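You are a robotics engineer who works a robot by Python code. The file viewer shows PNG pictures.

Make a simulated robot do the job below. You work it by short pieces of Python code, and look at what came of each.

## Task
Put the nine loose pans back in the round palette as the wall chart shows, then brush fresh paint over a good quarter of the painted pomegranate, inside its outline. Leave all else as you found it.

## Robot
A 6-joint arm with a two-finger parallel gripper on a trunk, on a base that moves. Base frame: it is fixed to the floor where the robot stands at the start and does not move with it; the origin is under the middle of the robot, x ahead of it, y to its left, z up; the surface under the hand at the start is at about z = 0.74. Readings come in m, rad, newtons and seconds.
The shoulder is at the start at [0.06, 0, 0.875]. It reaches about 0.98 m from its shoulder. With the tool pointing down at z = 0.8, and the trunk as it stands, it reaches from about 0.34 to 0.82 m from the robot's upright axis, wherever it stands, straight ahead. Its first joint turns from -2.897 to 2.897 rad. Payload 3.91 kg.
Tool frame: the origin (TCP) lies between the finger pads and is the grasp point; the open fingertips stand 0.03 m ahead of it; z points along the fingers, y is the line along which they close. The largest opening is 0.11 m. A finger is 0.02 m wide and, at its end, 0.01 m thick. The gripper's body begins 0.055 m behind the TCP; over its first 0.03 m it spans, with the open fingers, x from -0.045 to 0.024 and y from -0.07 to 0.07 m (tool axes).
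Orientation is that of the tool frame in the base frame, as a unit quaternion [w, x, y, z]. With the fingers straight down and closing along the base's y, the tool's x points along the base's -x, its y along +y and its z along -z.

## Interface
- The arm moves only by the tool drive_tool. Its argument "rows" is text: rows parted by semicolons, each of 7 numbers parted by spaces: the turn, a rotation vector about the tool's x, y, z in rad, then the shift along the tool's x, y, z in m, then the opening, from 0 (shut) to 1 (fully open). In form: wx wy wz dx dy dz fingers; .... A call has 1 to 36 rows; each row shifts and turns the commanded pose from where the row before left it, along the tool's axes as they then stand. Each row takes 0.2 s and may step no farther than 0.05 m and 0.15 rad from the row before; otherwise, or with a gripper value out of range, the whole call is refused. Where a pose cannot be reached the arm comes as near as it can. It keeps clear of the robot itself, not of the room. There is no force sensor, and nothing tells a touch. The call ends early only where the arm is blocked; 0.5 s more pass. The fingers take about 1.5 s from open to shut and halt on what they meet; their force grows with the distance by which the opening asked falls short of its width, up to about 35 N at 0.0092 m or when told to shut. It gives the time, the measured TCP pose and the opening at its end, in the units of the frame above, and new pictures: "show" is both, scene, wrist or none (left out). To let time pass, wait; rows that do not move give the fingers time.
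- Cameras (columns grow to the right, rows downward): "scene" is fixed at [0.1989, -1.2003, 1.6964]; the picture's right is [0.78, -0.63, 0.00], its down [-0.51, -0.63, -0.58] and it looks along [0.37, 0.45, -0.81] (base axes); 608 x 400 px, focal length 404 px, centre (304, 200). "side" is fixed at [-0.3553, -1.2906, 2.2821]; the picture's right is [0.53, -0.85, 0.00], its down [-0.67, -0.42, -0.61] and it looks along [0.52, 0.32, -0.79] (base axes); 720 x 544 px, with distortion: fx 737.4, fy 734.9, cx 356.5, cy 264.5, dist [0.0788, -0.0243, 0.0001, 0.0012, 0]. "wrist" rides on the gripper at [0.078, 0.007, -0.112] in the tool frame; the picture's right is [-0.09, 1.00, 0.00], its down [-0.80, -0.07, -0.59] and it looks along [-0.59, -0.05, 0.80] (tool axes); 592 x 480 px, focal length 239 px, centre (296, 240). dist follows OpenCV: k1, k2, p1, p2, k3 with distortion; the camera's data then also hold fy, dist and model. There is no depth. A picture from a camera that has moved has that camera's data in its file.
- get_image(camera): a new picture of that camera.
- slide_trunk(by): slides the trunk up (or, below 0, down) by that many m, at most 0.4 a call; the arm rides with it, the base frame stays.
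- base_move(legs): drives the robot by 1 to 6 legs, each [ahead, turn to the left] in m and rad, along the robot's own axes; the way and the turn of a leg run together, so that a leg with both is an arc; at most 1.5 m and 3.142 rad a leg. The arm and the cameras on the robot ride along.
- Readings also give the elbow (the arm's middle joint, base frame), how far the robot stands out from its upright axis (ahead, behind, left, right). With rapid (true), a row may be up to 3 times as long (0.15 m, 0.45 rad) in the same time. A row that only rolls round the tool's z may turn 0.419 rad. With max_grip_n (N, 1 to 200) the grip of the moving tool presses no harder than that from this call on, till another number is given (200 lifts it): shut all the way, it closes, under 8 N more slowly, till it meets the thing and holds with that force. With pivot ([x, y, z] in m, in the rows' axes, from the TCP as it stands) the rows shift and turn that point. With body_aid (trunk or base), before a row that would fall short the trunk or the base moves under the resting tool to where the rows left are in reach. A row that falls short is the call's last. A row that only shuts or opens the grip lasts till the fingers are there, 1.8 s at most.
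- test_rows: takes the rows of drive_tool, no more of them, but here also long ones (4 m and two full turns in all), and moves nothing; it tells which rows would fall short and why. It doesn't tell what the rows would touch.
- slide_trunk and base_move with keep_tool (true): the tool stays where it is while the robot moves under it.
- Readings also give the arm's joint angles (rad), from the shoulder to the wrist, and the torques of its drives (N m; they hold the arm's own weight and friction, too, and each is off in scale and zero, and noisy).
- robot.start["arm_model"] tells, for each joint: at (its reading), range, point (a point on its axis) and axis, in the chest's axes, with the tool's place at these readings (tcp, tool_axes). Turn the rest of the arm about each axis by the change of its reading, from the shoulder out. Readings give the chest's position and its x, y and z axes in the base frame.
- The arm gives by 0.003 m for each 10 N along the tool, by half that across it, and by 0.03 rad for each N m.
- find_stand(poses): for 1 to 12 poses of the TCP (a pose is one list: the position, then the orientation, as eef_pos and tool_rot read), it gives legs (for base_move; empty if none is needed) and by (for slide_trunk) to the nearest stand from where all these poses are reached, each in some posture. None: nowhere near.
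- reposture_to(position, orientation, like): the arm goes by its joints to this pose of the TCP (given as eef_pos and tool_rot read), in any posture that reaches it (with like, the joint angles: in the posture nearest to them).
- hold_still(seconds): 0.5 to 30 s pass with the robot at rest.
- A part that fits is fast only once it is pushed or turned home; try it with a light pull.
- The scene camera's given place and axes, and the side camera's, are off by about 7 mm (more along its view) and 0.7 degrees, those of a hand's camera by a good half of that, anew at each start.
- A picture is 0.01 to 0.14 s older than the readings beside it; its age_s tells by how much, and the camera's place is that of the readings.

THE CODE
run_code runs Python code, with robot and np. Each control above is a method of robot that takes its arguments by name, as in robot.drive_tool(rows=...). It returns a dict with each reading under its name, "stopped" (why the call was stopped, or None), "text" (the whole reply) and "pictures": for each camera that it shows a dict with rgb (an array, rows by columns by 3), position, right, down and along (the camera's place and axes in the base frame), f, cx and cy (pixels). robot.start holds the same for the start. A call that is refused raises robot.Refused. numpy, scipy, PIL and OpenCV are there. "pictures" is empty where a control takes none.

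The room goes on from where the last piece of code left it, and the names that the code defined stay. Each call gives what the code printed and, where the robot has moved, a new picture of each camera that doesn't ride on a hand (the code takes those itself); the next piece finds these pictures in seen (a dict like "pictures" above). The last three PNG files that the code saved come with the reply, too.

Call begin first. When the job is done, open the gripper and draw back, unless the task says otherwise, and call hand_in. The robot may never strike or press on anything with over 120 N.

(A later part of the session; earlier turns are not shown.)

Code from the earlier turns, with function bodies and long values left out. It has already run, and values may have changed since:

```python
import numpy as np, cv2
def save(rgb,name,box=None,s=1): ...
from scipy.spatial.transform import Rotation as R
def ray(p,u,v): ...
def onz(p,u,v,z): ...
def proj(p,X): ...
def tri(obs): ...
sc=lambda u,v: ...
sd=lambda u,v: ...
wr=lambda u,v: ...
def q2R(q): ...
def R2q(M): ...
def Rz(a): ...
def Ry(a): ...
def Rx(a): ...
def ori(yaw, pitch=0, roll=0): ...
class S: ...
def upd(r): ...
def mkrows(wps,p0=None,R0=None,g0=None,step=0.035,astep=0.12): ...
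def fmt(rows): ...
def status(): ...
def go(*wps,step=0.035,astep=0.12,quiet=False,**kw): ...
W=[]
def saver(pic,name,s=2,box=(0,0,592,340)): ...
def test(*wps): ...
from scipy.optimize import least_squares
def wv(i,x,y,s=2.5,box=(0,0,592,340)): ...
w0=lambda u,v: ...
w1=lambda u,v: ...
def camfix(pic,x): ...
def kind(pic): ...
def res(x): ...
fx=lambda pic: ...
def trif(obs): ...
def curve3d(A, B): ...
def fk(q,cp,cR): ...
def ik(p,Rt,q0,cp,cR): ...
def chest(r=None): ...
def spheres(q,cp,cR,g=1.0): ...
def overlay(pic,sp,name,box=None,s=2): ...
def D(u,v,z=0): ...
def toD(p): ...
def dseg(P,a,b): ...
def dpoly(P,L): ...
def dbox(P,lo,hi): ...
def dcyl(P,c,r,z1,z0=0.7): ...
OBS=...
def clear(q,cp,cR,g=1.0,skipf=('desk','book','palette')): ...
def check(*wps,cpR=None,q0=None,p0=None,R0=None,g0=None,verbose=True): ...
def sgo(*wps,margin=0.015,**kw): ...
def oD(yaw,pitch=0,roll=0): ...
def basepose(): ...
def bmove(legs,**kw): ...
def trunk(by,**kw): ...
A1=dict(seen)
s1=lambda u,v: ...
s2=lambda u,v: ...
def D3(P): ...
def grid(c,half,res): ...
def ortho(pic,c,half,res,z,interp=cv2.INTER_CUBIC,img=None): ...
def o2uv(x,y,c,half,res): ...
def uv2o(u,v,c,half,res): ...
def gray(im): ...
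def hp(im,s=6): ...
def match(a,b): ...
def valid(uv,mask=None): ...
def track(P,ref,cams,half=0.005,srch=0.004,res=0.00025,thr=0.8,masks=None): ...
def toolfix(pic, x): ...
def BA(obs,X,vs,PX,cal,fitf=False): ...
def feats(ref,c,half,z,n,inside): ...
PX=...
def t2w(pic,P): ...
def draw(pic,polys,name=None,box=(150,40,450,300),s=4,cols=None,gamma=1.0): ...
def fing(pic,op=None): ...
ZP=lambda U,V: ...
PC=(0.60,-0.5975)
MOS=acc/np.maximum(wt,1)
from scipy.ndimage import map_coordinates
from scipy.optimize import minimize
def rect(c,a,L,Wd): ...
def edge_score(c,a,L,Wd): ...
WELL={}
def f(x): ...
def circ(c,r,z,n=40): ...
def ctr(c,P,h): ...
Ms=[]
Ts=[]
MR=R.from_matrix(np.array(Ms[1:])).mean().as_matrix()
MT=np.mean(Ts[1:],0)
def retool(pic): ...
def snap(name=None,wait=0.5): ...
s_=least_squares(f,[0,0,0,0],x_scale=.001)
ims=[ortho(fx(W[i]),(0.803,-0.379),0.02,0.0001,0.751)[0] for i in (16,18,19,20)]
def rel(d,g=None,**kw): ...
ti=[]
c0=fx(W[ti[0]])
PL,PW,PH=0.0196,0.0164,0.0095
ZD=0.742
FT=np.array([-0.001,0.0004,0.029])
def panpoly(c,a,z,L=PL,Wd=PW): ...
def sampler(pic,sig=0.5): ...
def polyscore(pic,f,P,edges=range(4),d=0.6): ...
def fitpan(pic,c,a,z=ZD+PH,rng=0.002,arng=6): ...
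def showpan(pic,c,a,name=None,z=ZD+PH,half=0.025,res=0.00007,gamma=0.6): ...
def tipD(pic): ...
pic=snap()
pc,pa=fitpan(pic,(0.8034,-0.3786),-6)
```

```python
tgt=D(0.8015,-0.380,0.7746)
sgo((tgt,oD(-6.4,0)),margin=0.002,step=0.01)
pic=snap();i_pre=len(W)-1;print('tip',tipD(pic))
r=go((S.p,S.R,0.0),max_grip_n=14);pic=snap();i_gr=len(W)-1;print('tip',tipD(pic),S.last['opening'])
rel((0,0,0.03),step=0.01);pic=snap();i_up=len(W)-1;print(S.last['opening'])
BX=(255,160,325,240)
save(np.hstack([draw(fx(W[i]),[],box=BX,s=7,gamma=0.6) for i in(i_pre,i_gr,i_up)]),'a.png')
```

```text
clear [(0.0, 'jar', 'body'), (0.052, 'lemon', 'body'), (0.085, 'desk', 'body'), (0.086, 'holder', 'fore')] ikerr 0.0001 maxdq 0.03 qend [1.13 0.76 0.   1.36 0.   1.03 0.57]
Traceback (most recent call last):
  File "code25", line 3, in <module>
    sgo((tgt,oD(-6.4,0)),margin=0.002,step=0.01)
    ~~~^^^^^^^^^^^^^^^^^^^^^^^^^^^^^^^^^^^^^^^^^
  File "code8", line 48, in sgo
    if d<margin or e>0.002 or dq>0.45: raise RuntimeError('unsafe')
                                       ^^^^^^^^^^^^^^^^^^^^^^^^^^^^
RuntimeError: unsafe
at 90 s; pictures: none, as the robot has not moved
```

```python
def spheres(q,cp,cR,g=1.0):
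    pts,axs,tp,tR=fk(q,cp,cR);out=[];lab=[]
    def seg(a,b,r,n,l):
        for t in np.linspace(0,1,n): out.append(np.r_[a+(b-a)*t,r]);lab.append(l)
    seg(pts[0],pts[1],0.08,3,'shoulder');seg(pts[1],pts[3],0.065,9,'upper');seg(pts[3],pts[4],0.06,4,'elbow');seg(pts[4],pts[5],0.046,12,'fore')
    seg(pts[5]-axs[5]*0.02,pts[5]+axs[5]*0.02,0.055,3,'wrist');seg(pts[5],tp-tR[:,2]*0.115,0.046,4,'wrist2')
    tl=lambda x,y,z:tp+tR@np.array([x,y,z])
    for x in(-0.015,0.015):
        for z in(-0.065,-0.082,-0.099,-0.116): seg(tl(x,-0.061,z),tl(x,0.061,z),0.011,9,'body')
    for z in(-0.066,-0.082,-0.099): seg(tl(-0.035,-0.022,z),tl(-0.035,0.022,z),0.012,4,'motor')
    seg(tl(0.082,-0.008,-0.122),tl(0.082,0.02,-0.122),0.025,3,'cam');seg(tl(0.04,0.0,-0.145),tl(0.06,0.0,-0.14),0.022,2,'cam')
    for s in(-1,1):
        seg(tl(0,s*(0.055*g+0.01),-0.05),tl(0,s*(0.055*g+0.008),0.0),0.014,5,'finger');seg(tl(0,s*(0.055*g+0.005),0.005),tl(0,s*(0.055*g+0.005),0.02),0.011,2,'finger')
    return np.array(out),lab
sp,_=spheres(S.last['joint angles'],*chest(),0.33)
sp2,_=spheres([0.134, -0.04, 0.0, 1.169, 0.012, 1.752, -0.04],np.array([0.108, -0.3641, 0.8749]),np.array([[0.1425, -0.9898, 0.0], [0.9898, 0.1425, 0.0], [0.0, 0.0, 1.0]]).T,1.0)
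overlay(A1['side'],sp2,'b.png',(170,220,320,390),5)
sgo((tgt,oD(-6.4,0)),margin=0.004,step=0.01)
pic=snap();i_pre=len(W)-1;print('tip',tipD(pic))
r=go((S.p,S.R,0.0),max_grip_n=14);pic=snap();i_gr=len(W)-1;print('tip',tipD(pic),S.last['opening'])
rel((0,0,0.03),step=0.01);pic=snap();i_up=len(W)-1;print(S.last['opening'])
BX=(255,160,325,240)
save(np.hstack([draw(fx(W[i]),[],box=BX,s=7,gamma=0.6) for i in(i_pre,i_gr,i_up)]),'a.png')
```

```text
clear [(0.01, 'jar', 'body'), (0.062, 'lemon', 'body'), (0.088, 'desk', 'body'), (0.088, 'holder', 'fore')] ikerr 0.0001 maxdq 0.03 qend [1.13 0.76 0.   1.36 0.   1.03 0.57]
t 90.8 pos [ 0.5993 -0.6508  0.7759] err mm [0.0546 3.1992 1.3   ] rot err [-0.0024 -0.0014  0.0009] open 0.0361 q [1.122, 0.759, 0.0, 1.353, 0.0, 1.028, 0.571] stop None
tip [ 0.8009 -0.3775  0.7471]
t 92.8 pos [ 0.5995 -0.6507  0.776 ] err mm [0.2546 3.2992 1.4   ] rot err [-0.0024 -0.0014  0.0009] open 0.0158 q [1.122, 0.759, 0.0, 1.353, -0.002, 1.028, 0.572] stop None
tip [ 0.8011 -0.3772  0.7473] 0.0158
0.0158
at 95 s; pictures: scene, side, b.png, a.png
```

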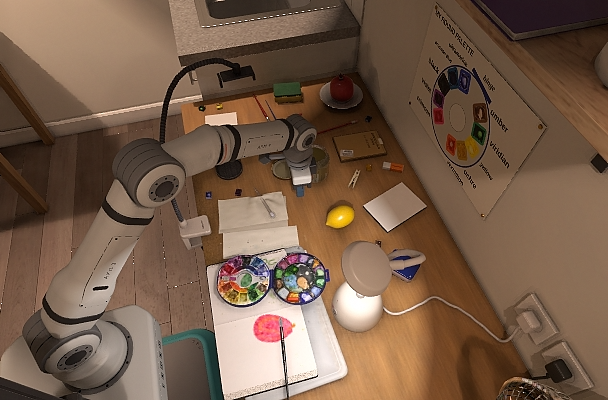

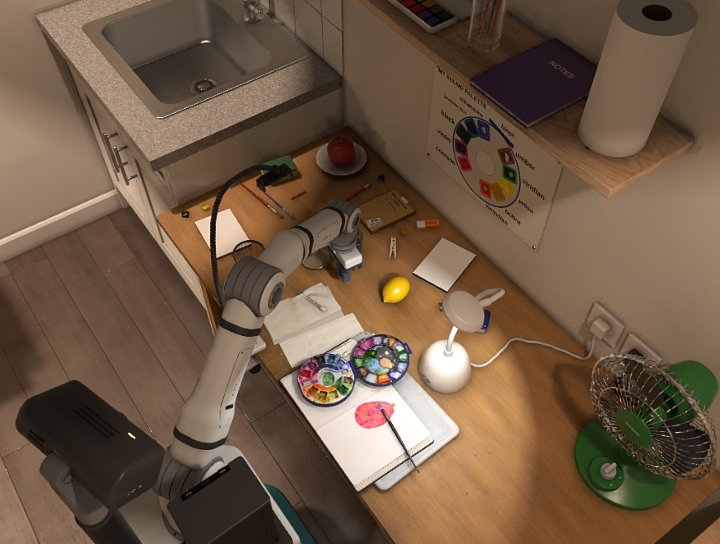

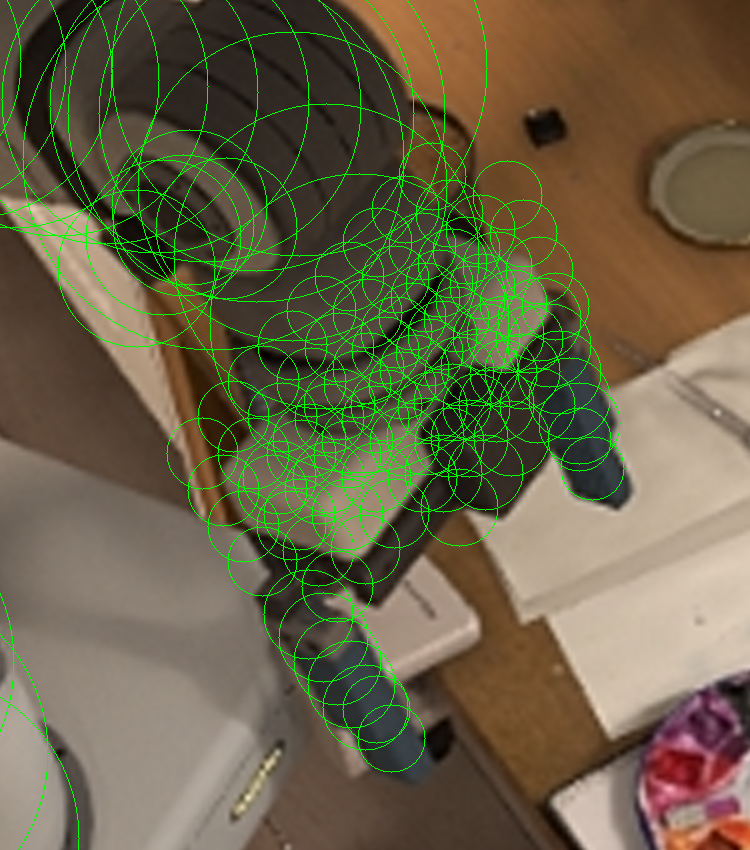

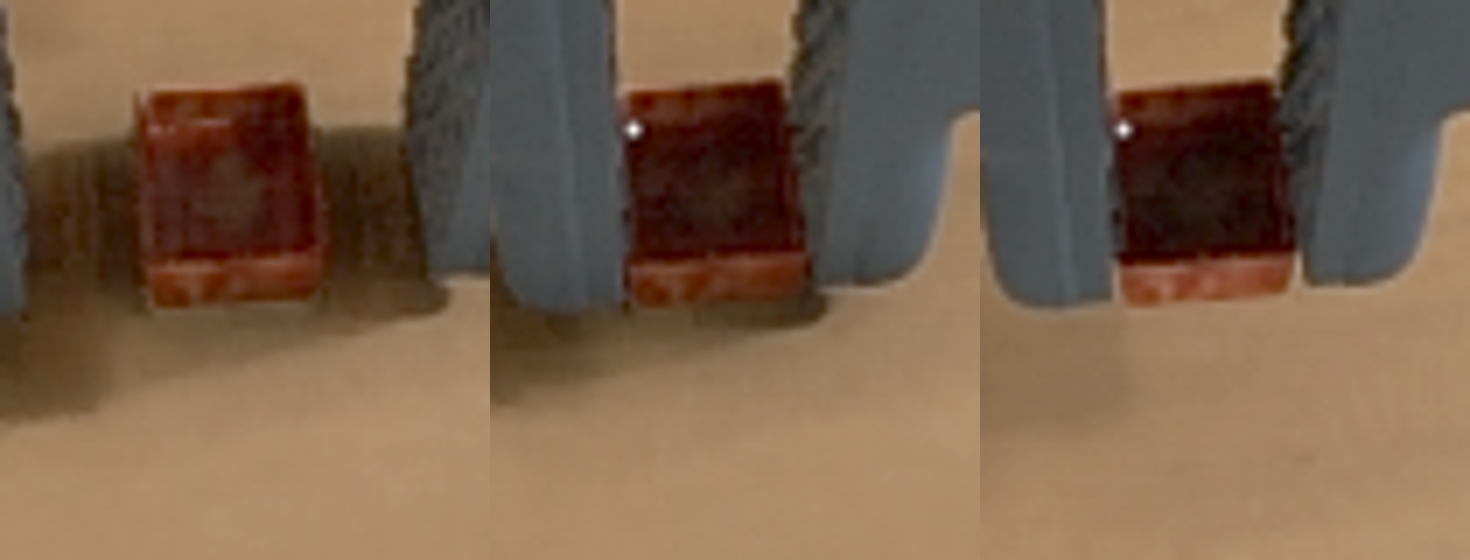

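```python
PL,PW,PH=0.0194,0.0162,0.0095;TAPER=0.0003
def handpts(H,top=True):
    # H: x,y,zbottom,yaw(deg),pitch(deg) in tool frame
    L,Wd=(PL,PW) if top else (PL-2*TAPER,PW-2*TAPER)
    P=np.array([[L/2,Wd/2,0],[L/2,-Wd/2,0],[-L/2,-Wd/2,0],[-L/2,Wd/2,0]])+[0,0,-PH if top else 0]
    return P@(Rz(H[3])@Ry(H[4])).T+H[:3]
def handpolys(pic,H): return [t2w(pic,handpts(H,True)),t2w(pic,handpts(H,False))]
def edgeoff(pic,P0,P1,out,rng=2.2,n=12,lo=.2,hi=.8):
    # offset (px) of strongest linear-intensity step across an edge, per sample; out: a point outside
    cam=fx(pic);a,b,o=proj(cam,np.array([P0,P1,out]));nn=np.array([-(b-a)[1],(b-a)[0]]);nn/=np.linalg.norm(nn)
    if (o-a)@nn<0: nn=-nn
    s=np.arange(-rng,rng+.01,.1);Q=(a+(b-a)*np.linspace(lo,hi,n)[:,None])[:,None,:]+s[None,:,None]*nn
    V=np.stack([map_coordinates(pic['rgb'][...,k].astype(float),[Q[...,1]-.5,Q[...,0]-.5],order=3) for k in range(3)],-1)
    G=np.linalg.norm(np.gradient(V.mean(0),axis=0),axis=1);k=G.argmax();m=(abs(s-s[k])<0.8);return float((s[m]*G[m]**2).sum()/(G[m]**2).sum())
def fithand(pic,H,it=3):
    H=np.array(H,float);cam=fx(pic)
    for _ in range(it):
        T_,B_=handpolys(pic,H);cen=T_.mean(0)
        e1=edgeoff(pic,T_[2],T_[3],2*T_[2:].mean(0)-cen);e2=edgeoff(pic,B_[0],B_[1],2*B_[:2].mean(0)-B_.mean(0))
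        H[0]+=(e2-e1)/2*0.00066
    print('edges px far/near',round(e1,2),round(e2,2));return H
HAND=fithand(W[i_up],[-0.002,0.0004,0.0342,0,0]);print(HAND)
draw(fx(W[i_up]),handpolys(W[i_up],HAND),'a.png',box=(270,185,315,235),s=16,gamma=0.6,cols=[(0,255,0),(0,255,255)])
# palette locator
RES=0.00025;REF=cv2.resize(MOS.astype(np.float32),None,fx=0.4,fy=0.4,interpolation=cv2.INTER_AREA);REFH=hp(REF)
U_,V_=grid(PC,0.07,RES);rr=np.hypot(U_-0.6015,V_+0.594);PM=((np.hypot(U_-0.5985,V_+0.5955)<0.0635)&(rr>0.025)).astype(np.uint8)
for k,(c,a) in WELL.items():
    q=rect(c,a,0.0225,0.0195);cv2.fillPoly(PM,[np.round(uv2o(q[:,0],q[:,1],PC,0.07,RES).T).astype(np.int32)],0)
q=rect((0.6015,-0.594),-16.5,0.108,0.018);cv2.fillPoly(PM,[np.round(uv2o(q[:,0],q[:,1],PC,0.07,RES).T).astype(np.int32)],0)
def handmask(pic):
    m=np.full((480,592),255,np.uint8);m[262:]=0;cam=fx(pic);h=pic['open']/2
    for s in(-1,1):
        P=[(x,s*y,z) for x in(-.013,.012) for y,z in[(h-.002,.032),(h+.013,.032),(h+.021,0),(h+.022,-.05),(h-.002,-.05)]]
        cv2.fillConvexPoly(m,cv2.convexHull(np.round(proj(cam,t2w(pic,P))).astype(np.int32)),0)
    if h<0.012:
        P=[(x,y,z) for x in(-.016,.014) for y in(-.011,.011) for z in(.02,.038)];cv2.fillConvexPoly(m,cv2.convexHull(np.round(proj(cam,t2w(pic,P))).astype(np.int32)),0)
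    m[:3]=0;m[:,:3]=0;m[:,-3:]=0;return m
def mnorm(im,m,s):
    L=np.log(im.astype(np.float32)+25);m=m.astype(np.float32)[...,None]*np.ones(3,np.float32)
    return (L-cv2.GaussianBlur(L*m,(0,0),s)/(cv2.GaussianBlur(m,(0,0),s)+1e-3))*m
def locate(pic,x0=None,verbose=False):
    hm=handmask(pic);x=np.zeros(6) if x0 is None else np.array(x0)
    o,uv=ortho(toolfix(fx(pic),x),PC,0.07,RES,ZP);ok=cv2.remap(hm,uv[...,0],uv[...,1],0)>0
    A=mnorm(o,ok,10);Rf=mnorm(REF,PM>0,10);k=40
    r=cv2.matchTemplate(np.pad(A,((k,k),(k,k),(0,0))),Rf,cv2.TM_CCORR);_,_,_,(a,b)=cv2.minMaxLoc(r);x[:3]+=D((b-k)*RES,(a-k)*RES,0)
    for it,sr in enumerate((8,4,3)):
        cam=toolfix(fx(pic),x);o,uv=ortho(cam,PC,0.07,RES,ZP);ok=(cv2.remap(hm,uv[...,0],uv[...,1],0)>0);okk=ok&(PM>0)
        A=mnorm(o,okk,6);Rf=mnorm(REF,okk,6);P3=[];P2=[];h=22
        for yy in range(h+8,560-h-8,16):
            for xx in range(h+8,560-h-8,16):
                mm=okk[yy-h:yy+h,xx-h:xx+h]
                if mm.mean()<0.5: continue
                me=cv2.erode(okk[yy-h-sr:yy+h+sr,xx-h-sr:xx+h+sr].astype(np.uint8),np.ones((2*sr+1,2*sr+1),np.uint8))[sr:-sr,sr:-sr] if it==2 else mm
                if me.mean()<0.3: continue
                t=Rf[yy-h:yy+h,xx-h:xx+h];M3=np.repeat(me[...,None],3,2).astype(np.float32)
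                r=cv2.matchTemplate(A[yy-h-sr:yy+h+sr,xx-h-sr:xx+h+sr],t,cv2.TM_CCORR_NORMED,mask=M3);_,mx,_,(a,b)=cv2.minMaxLoc(r)
                if not mx>0.6 or a in(0,2*sr) or b in(0,2*sr): continue
                dx=a-sr+0.5*(r[b,a-1]-r[b,a+1])/(r[b,a-1]-2*r[b,a]+r[b,a+1]);dy=b-sr+0.5*(r[b-1,a]-r[b+1,a])/(r[b-1,a]-2*r[b,a]+r[b+1,a])
                ys,xs=np.nonzero(me);cx_,cy_=xx-h+xs.mean()+.5,yy-h+ys.mean()+.5
                p1=o2uv(cx_,cy_,PC,0.07,RES);p2=o2uv(cx_+dx,cy_+dy,PC,0.07,RES)
                P3.append(D(*p1,ZP(*p1)));P2.append(proj(cam,D(*p2,ZP(*p2)))[0])
        P3=np.array(P3);P2=np.array(P2);c0=fx(pic)
        s=least_squares(lambda y:np.r_[((proj(toolfix(c0,y),P3)-P2)/0.3).ravel(),y/[.005,.005,.003,.003,.003,.01]],x,loss='soft_l1',x_scale=.001);x=s.x
    rms=np.sqrt(np.median(s.fun[:-6]**2))*1.48*.3
    if verbose or rms>0.25 or len(P3)<20: print('locate n',len(P3),'rms',round(rms,3),x*1000)
    pic['x']=x;return toolfix(fx(pic),x)
for i in(8,10,13): print(PX[i]*1000);locate(W[i],verbose=True)
def wrap(a,m=180): return (a+m/2)%m-m/2
def panstate(pic,name,H=None):
    H=HAND if H is None else H;cam=locate(pic,getattr(S,'x',None));S.x=pic['x']
    Rp=cam['tR']@Rz(H[3])@Ry(H[4]);b=toD(cam['tp']+cam['tR']@H[:3]);ex=toD(Rp[:,0]);ez=toD(Rp[:,2]);c,a=WELL[name]
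    ya=wrap(np.degrees(np.arctan2(ex[1],ex[0]))-a);e=np.array([np.cos(np.radians(a)),np.sin(np.radians(a))]);d=b[:2]-c
    tipz=min(toD(cam['tp']+cam['tR']@(FT+[sx*.009,0,0]))[2] for sx in(-1,1))
    print('%s off mm long %.2f cross %.2f | bottom above top %.2f | tip above top %.2f | yaw %.2f tilt %.1f %.1f'%(name,d@e*1000,(d[1]*e[0]-d[0]*e[1])*1000,(b[2]-ZP(*c))*1000,(tipz-ZP(*c))*1000,ya,np.degrees(ez[0]),np.degrees(ez[1])))
    return d,b[2]-ZP(*c),ya,cam
def showwell(pic,cam,name,fn,H=None,s=14,extra=True):
    H=HAND if H is None else H;c,a=WELL[name];polys=[panpoly(c,a,ZP(*c),0.0208,0.0177)]
    if extra: polys+=handpolys(cam,H)
    return draw(cam,polys,fn,box=(262,178,322,243),s=s,gamma=0.6,cols=[(255,255,0),(0,255,0),(0,255,255)])
c,a=WELL['verm'];yaw=wrap(a)
sgo((D(0.79,-0.40,0.86),oD(-6,0)),(D(c[0]+0.02,c[1],0.86),oD(yaw,0)),(D(c[0]-0.002,c[1]-0.002,0.7744+0.0342+0.008),oD(yaw,0)),margin=0.005)
pic=snap();d,hz,ya,cam=panstate(pic,'verm');showwell(pic,cam,'verm','b.png');saver(pic,'c.png',2.5)
```

```text
edges px far/near -0.6 -0.61
[-0.0021  0.0004  0.0342  0.      0.    ]
[ 0.1087  1.033  -0.2035 -0.6192  0.1202  1.5554]
locate n 271 rms 0.024 [ 0.176   1.0037 -0.2427 -0.081   0.8449  1.5374]
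[-0.2831 -0.1305 -0.4153 -0.147   0.4437 -1.2478]
locate n 272 rms 0.024 [-0.2772 -0.1971 -0.357   0.3875  0.6372 -1.1987]
[-0.411   0.8777  0.4237  0.5464 -0.2343 -2.0496]
locate n 272 rms 0.028 [-0.4071  0.8289  0.3645  1.1571 -0.6387 -1.6447]
clear [(0.048, 'holder', 'wrist'), (0.048, 'jar', 'body'), (0.084, 'lemon', 'finger'), (0.093, 'palette', 'body')] ikerr 0.0000 maxdq 0.08 qend [ 1.42  0.05  0.    2.37  0.    0.72 -0.12]
t 97.9 pos [ 0.2845 -0.7692  0.8174] err mm [0.8804 1.334  0.8   ] rot err [ 0.0017 -0.0061 -0.0021] open 0.0158 q [1.412, 0.042, 0.0, 2.372, 0.005, 0.723, -0.119] stop None
verm off mm long 0.69 cross -0.09 | bottom above top 8.31 | tip above top 13.48 | yaw -0.17 tilt 0.2 0.2
at 98 s; pictures: scene, side, a.png, b.png, c.png
```

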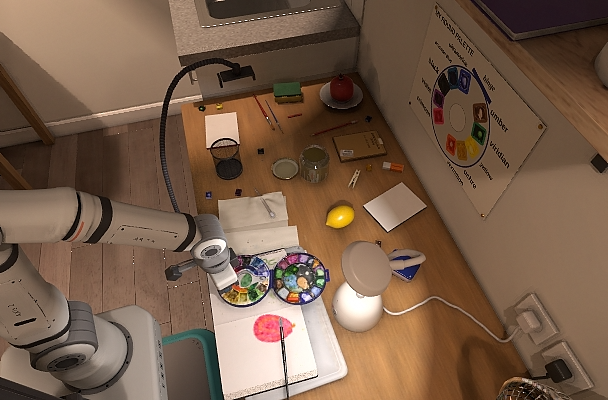

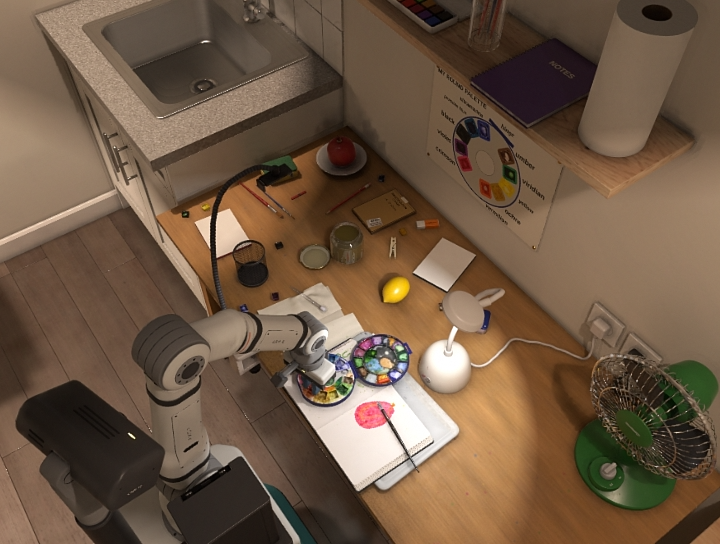

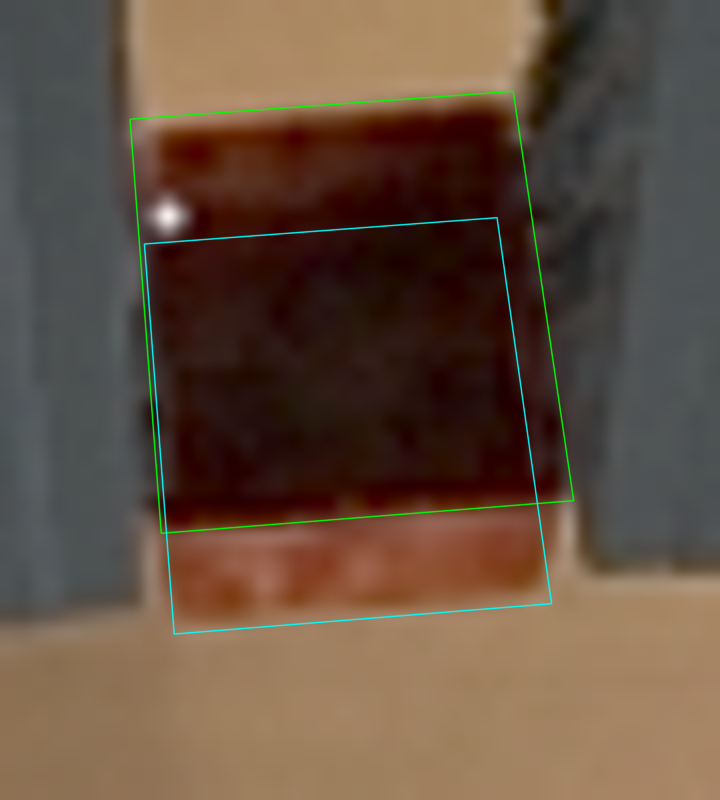

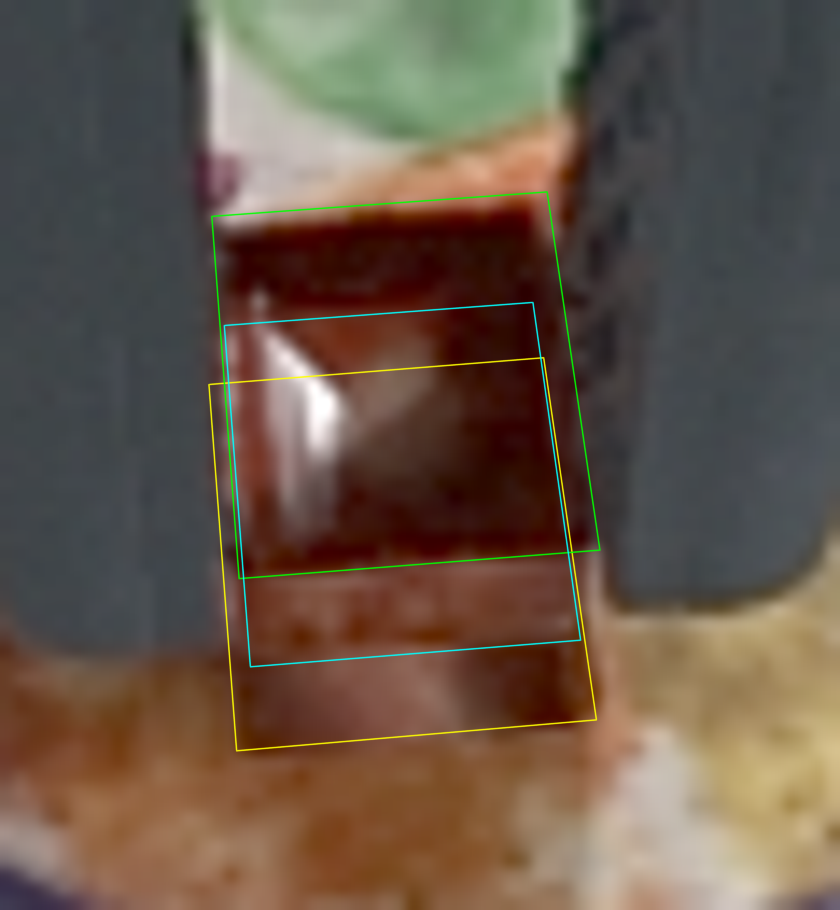

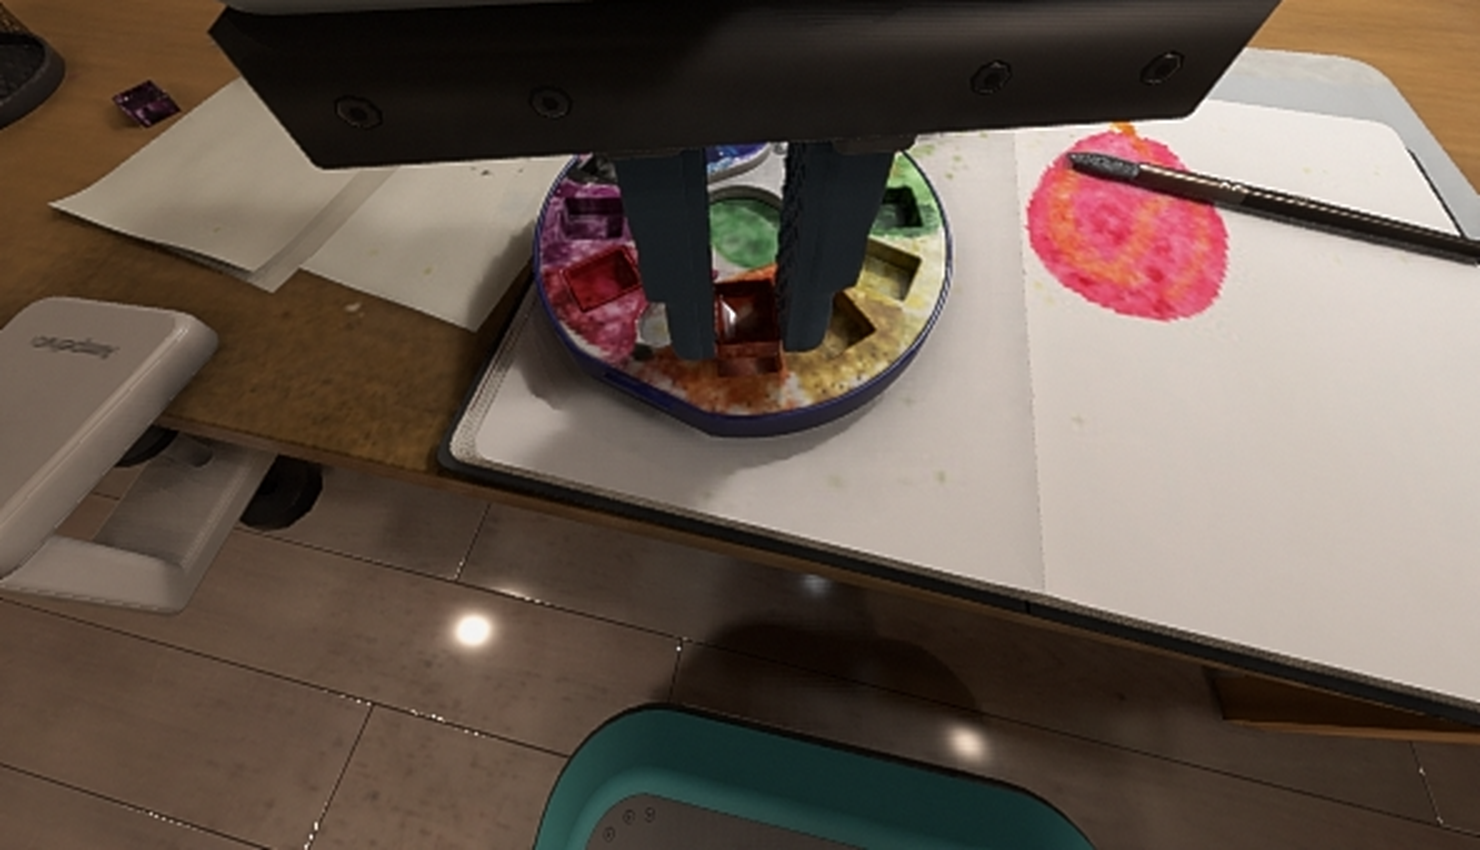

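```python
PL,PW,PH=0.019,0.016,0.0095;TAPER=0.0004
HAND=fithand(W[i_up],[-0.002,0.00055,0.0342,0,0]);print(HAND)
def tr(by):
    r=robot.slide_trunk(by=float(by));upd(r);S.p=S.p+[0,0,by]
    if r['stopped']: print('trunk stop',r['stopped'])
    return r
d,hz,ya,cam=panstate(pic,'verm');print(S.last['chest position'],S.last['joint angles'])
tr(-0.003);pic=snap();d,hz,ya,cam=panstate(pic,'verm');print(S.last['chest position'],S.last['joint angles'])
tr(-0.003);pic=snap();d,hz,ya,cam=panstate(pic,'verm');print(S.last['chest position'],S.last['joint angles'])
for k in range(6):
    if np.abs(d).max()<0.0003 and abs(ya)<0.7: break
    go((S.p-D(d[0],d[1],0),Rz(-ya)@S.R),quiet=True);pic=snap();d,hz,ya,cam=panstate(pic,'verm');print(S.last['chest position'],S.last['joint angles'])
showwell(pic,cam,'verm','b.png')
```

```text
edges px far/near -0.29 -0.29
[-0.0021  0.0006  0.0342  0.      0.    ]
verm off mm long 0.76 cross -0.24 | bottom above top 8.32 | tip above top 13.48 | yaw -0.17 tilt 0.2 0.2
[-0.0602, -0.7542, 0.8757] [1.412, 0.042, 0.0, 2.37, 0.005, 0.724, -0.119]
verm off mm long 0.56 cross -0.17 | bottom above top 5.74 | tip above top 10.92 | yaw -0.16 tilt 0.1 0.2
[-0.0598, -0.7562, 0.8728] [1.414, 0.044, 0.0, 2.37, 0.005, 0.724, -0.119]
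verm off mm long 0.54 cross -0.14 | bottom above top 2.46 | tip above top 7.62 | yaw -0.17 tilt 0.2 0.2
[-0.0605, -0.7559, 0.869] [1.414, 0.042, 0.0, 2.37, 0.005, 0.726, -0.119]
verm off mm long 0.53 cross -0.13 | bottom above top 2.47 | tip above top 7.63 | yaw -0.17 tilt 0.2 0.2
[-0.0605, -0.7559, 0.869] [1.414, 0.042, 0.0, 2.37, 0.005, 0.726, -0.119]
verm off mm long -0.88 cross -0.37 | bottom above top 2.30 | tip above top 7.46 | yaw 0.37 tilt 0.1 0.3
[-0.0605, -0.7559, 0.869] [1.412, 0.045, 0.0, 2.367, 0.005, 0.726, -0.127]
verm off mm long 0.56 cross -0.05 | bottom above top 2.19 | tip above top 7.36 | yaw -0.15 tilt 0.1 0.3
[-0.0605, -0.7559, 0.869] [1.414, 0.044, 0.0, 2.37, 0.005, 0.724, -0.119]
verm off mm long -0.89 cross -0.29 | bottom above top 1.99 | tip above top 7.15 | yaw -0.13 tilt 0.1 0.3
[-0.0605, -0.7559, 0.869] [1.412, 0.047, 0.0, 2.367, 0.005, 0.724, -0.119]
verm off mm long 0.57 cross 0.02 | bottom above top 2.88 | tip above top 8.05 | yaw 0.37 tilt 0.1 0.3
[-0.0605, -0.7559, 0.869] [1.414, 0.042, 0.0, 2.37, 0.005, 0.728, -0.129]
verm off mm long -0.33 cross 0.65 | bottom above top 2.67 | tip above top 7.84 | yaw -0.13 tilt 0.1 0.3
[-0.0605, -0.7559, 0.869] [1.415, 0.044, 0.0, 2.367, 0.005, 0.726, -0.12]
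at 107 s; pictures: scene, side, b.png
```

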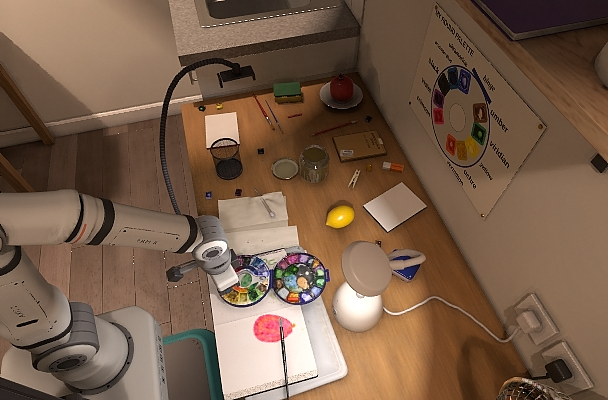

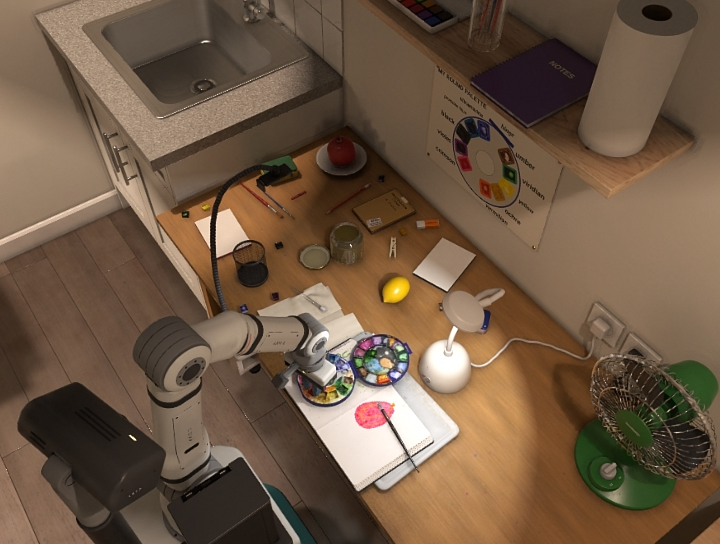

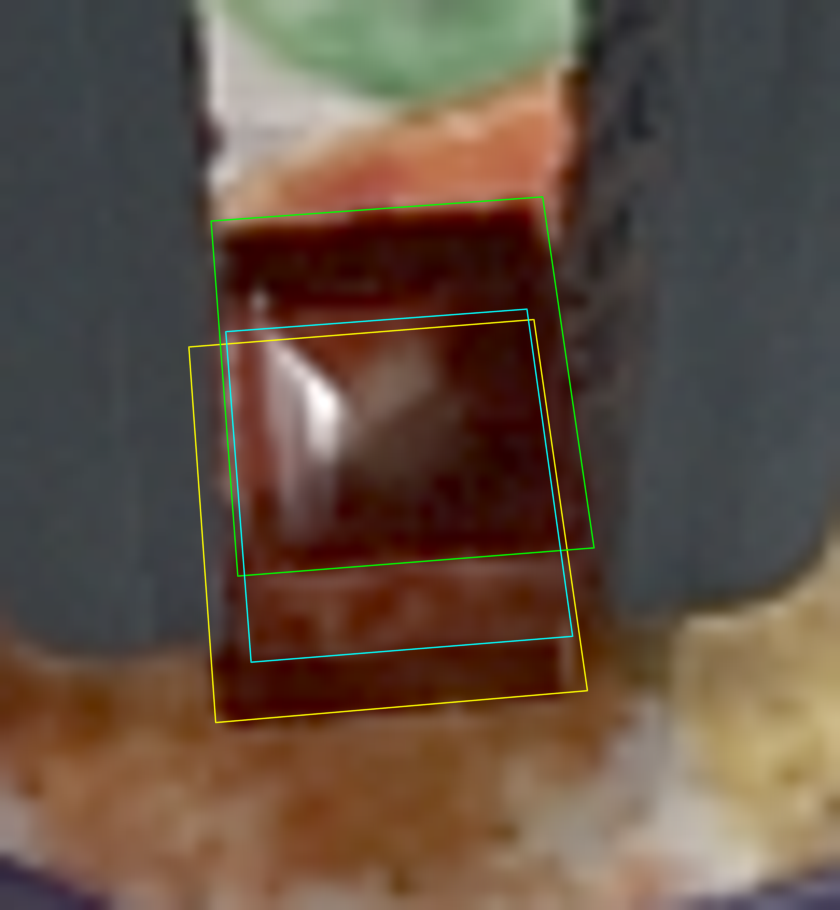

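```python
def offs(d,name):
    a=WELL[name][1];e=np.array([np.cos(np.radians(a)),np.sin(np.radians(a))]);return np.array([d@e,d[1]*e[0]-d[0]*e[1]])
def trim(name,tol=0.0004,n=10):
    pic=snap();d,hz,ya,cam=panstate(pic,name)
    for k in range(n):
        if np.abs(offs(d,name)).max()<tol*(1+0.06*k) and abs(ya)<0.8: break
        g=1.0 if np.linalg.norm(d)>0.002 else 0.5
        go((S.p-g*D(d[0],d[1],0),Rz(-ya if abs(ya)>0.5 else 0)@S.R),quiet=True);pic=snap();d,hz,ya,cam=panstate(pic,name)
    return pic,d,hz,ya,cam
pic,d,hz,ya,cam=trim('verm')
print(S.last['joint torques'])
ims=[]
for by in(-(hz+0.0012),-0.0028):
    tr(by);pic=snap();d,hz,ya,cam=panstate(pic,'verm');print(S.last['joint torques']);ims.append(showwell(pic,cam,'verm',None,s=11))
save(np.hstack(ims),'b.png')
```

```text
verm off mm long -0.31 cross 0.64 | bottom above top 2.68 | tip above top 7.85 | yaw -0.13 tilt 0.1 0.3
verm off mm long 0.55 cross 0.11 | bottom above top 2.55 | tip above top 7.71 | yaw -0.12 tilt 0.1 0.3
verm off mm long 0.55 cross 0.11 | bottom above top 2.54 | tip above top 7.70 | yaw -0.12 tilt 0.1 0.3
verm off mm long 0.55 cross 0.12 | bottom above top 2.54 | tip above top 7.70 | yaw -0.11 tilt 0.1 0.3
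verm off mm long -0.03 cross -0.70 | bottom above top 2.36 | tip above top 7.53 | yaw -0.14 tilt 0.1 0.3
verm off mm long -0.02 cross -0.69 | bottom above top 2.34 | tip above top 7.51 | yaw -0.14 tilt 0.1 0.3
verm off mm long -0.89 cross -0.08 | bottom above top 2.16 | tip above top 7.32 | yaw -0.12 tilt 0.1 0.3
verm off mm long -0.31 cross 0.79 | bottom above top 2.04 | tip above top 7.20 | yaw -0.13 tilt 0.2 0.3
verm off mm long -0.32 cross 0.78 | bottom above top 2.04 | tip above top 7.19 | yaw -0.13 tilt 0.2 0.3
verm off mm long 0.53 cross 0.21 | bottom above top 1.91 | tip above top 7.09 | yaw -0.18 tilt 0.1 0.2
[-0.14, -9.41, -0.19, -6.39, 0.01, -0.05, 0.02]
verm off mm long 0.43 cross 0.28 | bottom above top -1.31 | tip above top 3.86 | yaw -0.14 tilt 0.1 0.3
[0.02, -9.67, -0.19, -6.55, -0.05, -0.06, 0.05]
verm off mm long 0.38 cross 0.30 | bottom above top -3.89 | tip above top 1.28 | yaw -0.16 tilt 0.1 0.2
[-0.14, -9.65, -0.43, -6.63, 0.01, 0.03, 0.09]
at 117 s; pictures: scene, side, b.png
```

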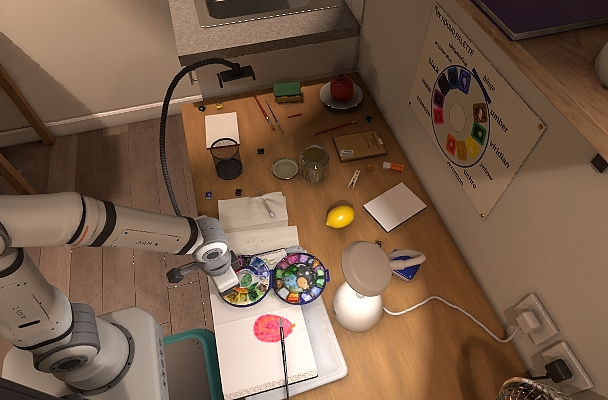

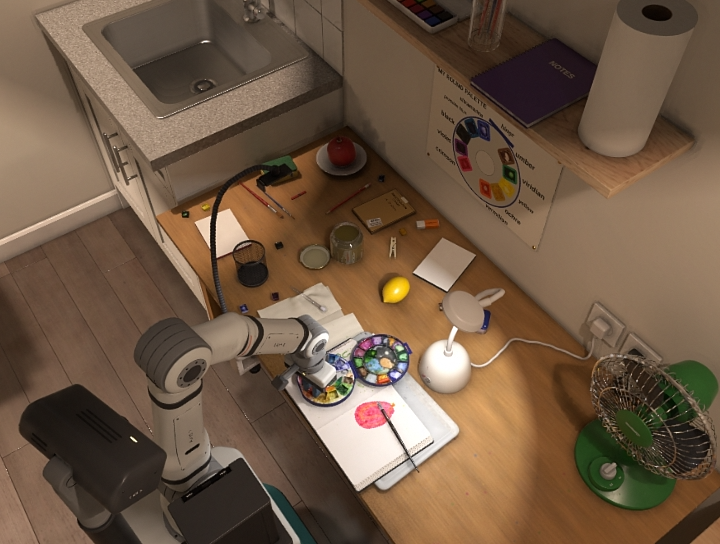

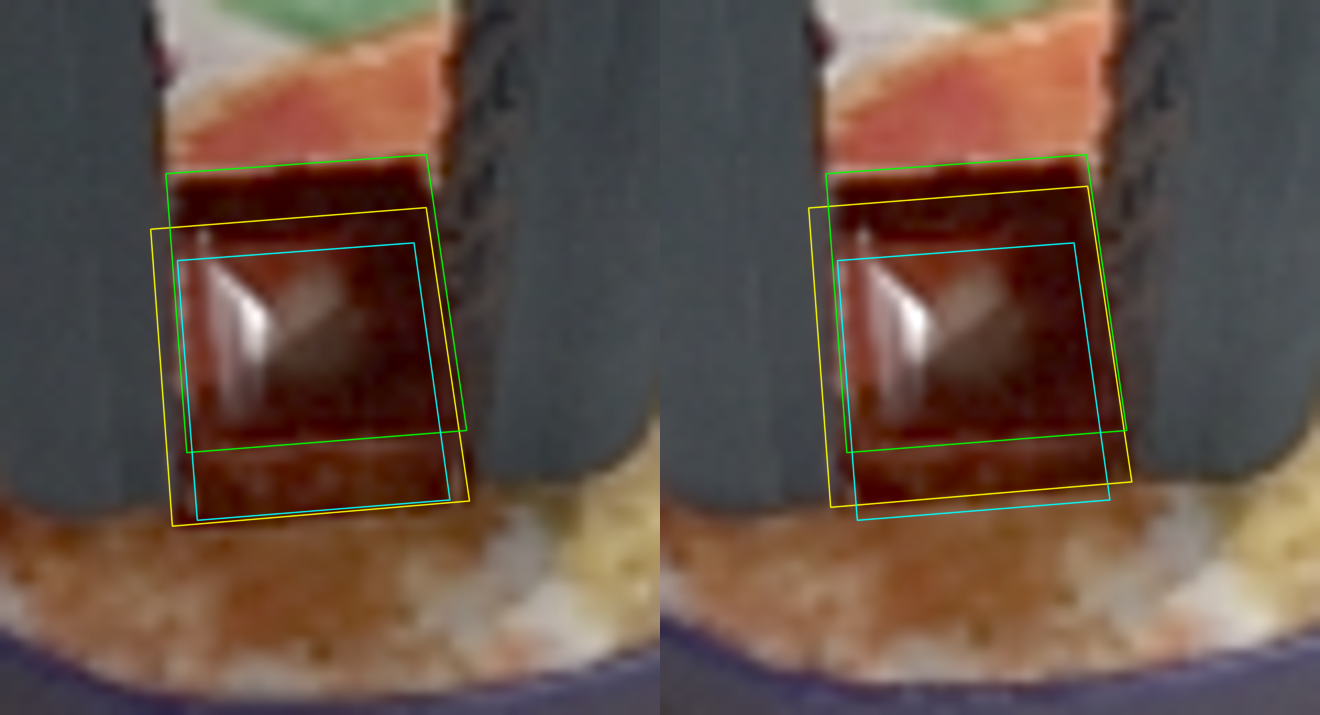

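```python
go((S.p,S.R,0.22),quiet=True);pic=snap();cam=locate(pic,S.x);a=showwell(pic,cam,'verm',None,s=11,extra=False)
rel((0,0,0.03),step=0.01);go((S.p,S.R,0.6),quiet=True);pic=snap();cam=locate(pic,S.x)
o,_=ortho(cam,PC,0.07,0.0002,ZP);o=(255*(o/255.)**0.65).astype(np.uint8)
save(a,'a.png');save(o,'b.png',s=1.5)
```

```text
locate n 9 rms 0.057 [-0.4912  0.3742 -0.1401  0.8262 -0.2827 -2.3929]
at 121 s; pictures: scene, side, a.png, b.png
```

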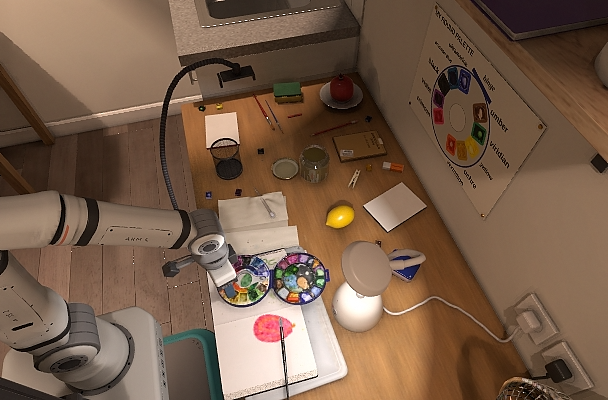

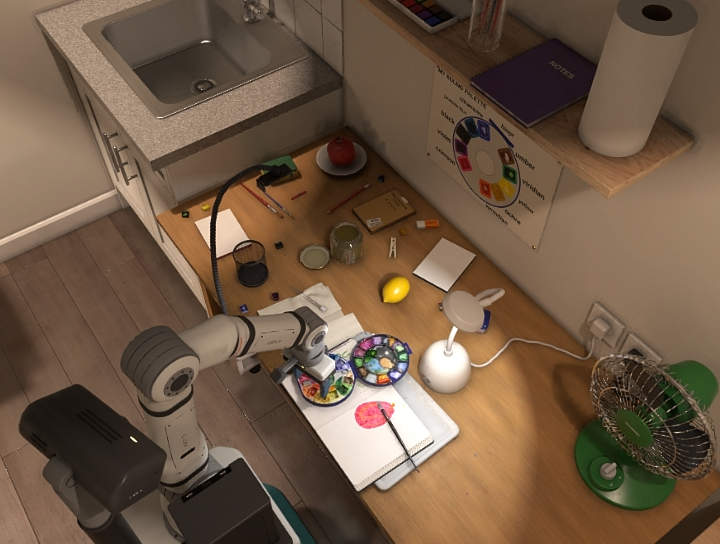

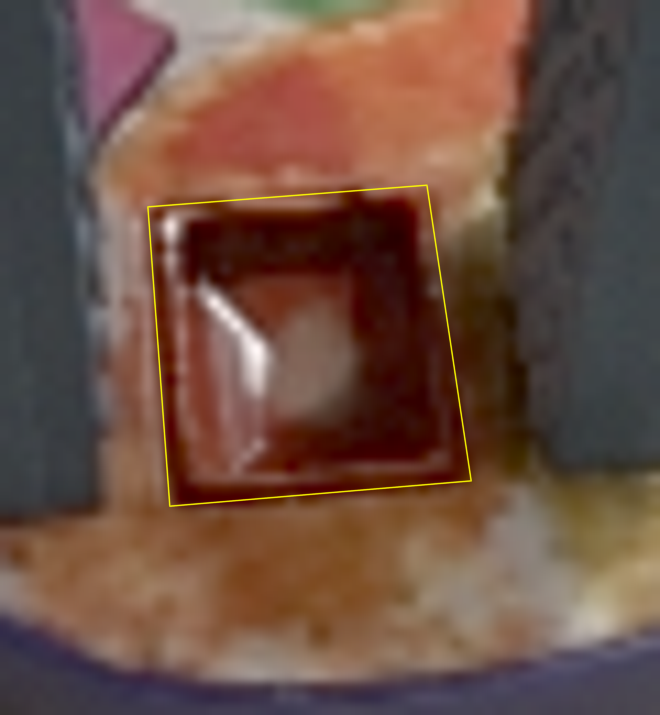

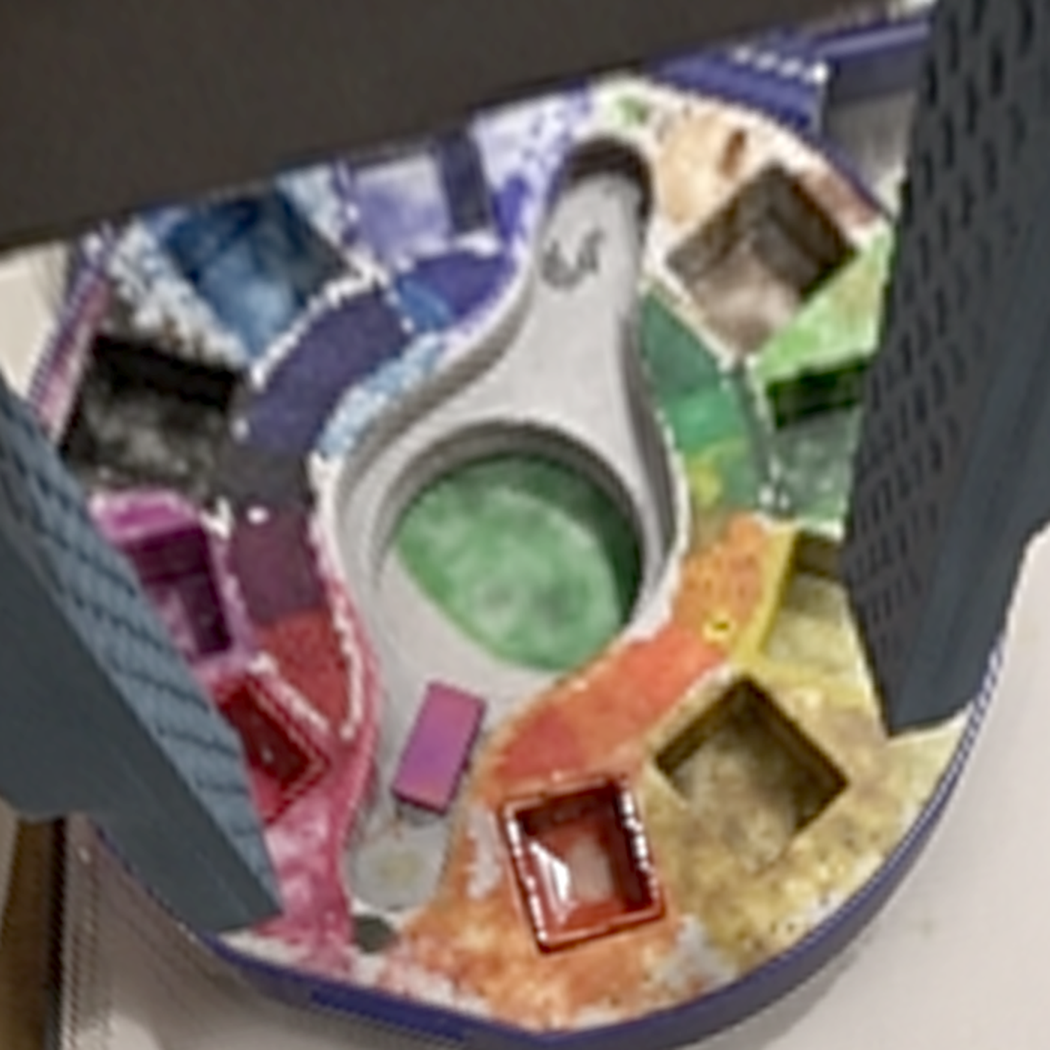

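```python
bx=toD(trif([wv(2,1158,407),wv(3,782,391)])[0]);print(bx)
OBS['bluebox']=lambda P:dcyl(P,bx[:2].copy(),0.04,0.78)
sgo((D(0.62,-0.6,0.88),oD(0,0)),(D(0.92,-0.585,0.88),oD(0,0),0.5),(D(0.96,-0.588,0.815),oD(0,0)))
pic=snap('b.png');o,_=ortho(fx(pic),(0.9627,-0.5856),0.025,0.00007,ZD+PH);save(255*(o/255.)**0.6,'a.png')
```

```text
[ 1.0051 -0.6759  0.7633]
clear [(0.024, 'bluebox', 'finger'), (0.043, 'lampbase', 'finger'), (0.051, 'lemon', 'finger'), (0.071, 'lamphead', 'wrist')] ikerr 0.0000 maxdq 0.13 qend [ 1.48  1.04  0.    0.66 -0.    1.44  0.1 ]
t 124.7 pos [ 0.668  -0.9043  0.814 ] err mm [ 0.3104  2.0924 -1.    ] rot err [ 0.      0.     -0.0021] open 0.0547 q [1.484, 1.047, 0.0, 0.66, 0.002, 1.438, 0.105] stop None
at 125 s; pictures: scene, side, b.png, a.png
```

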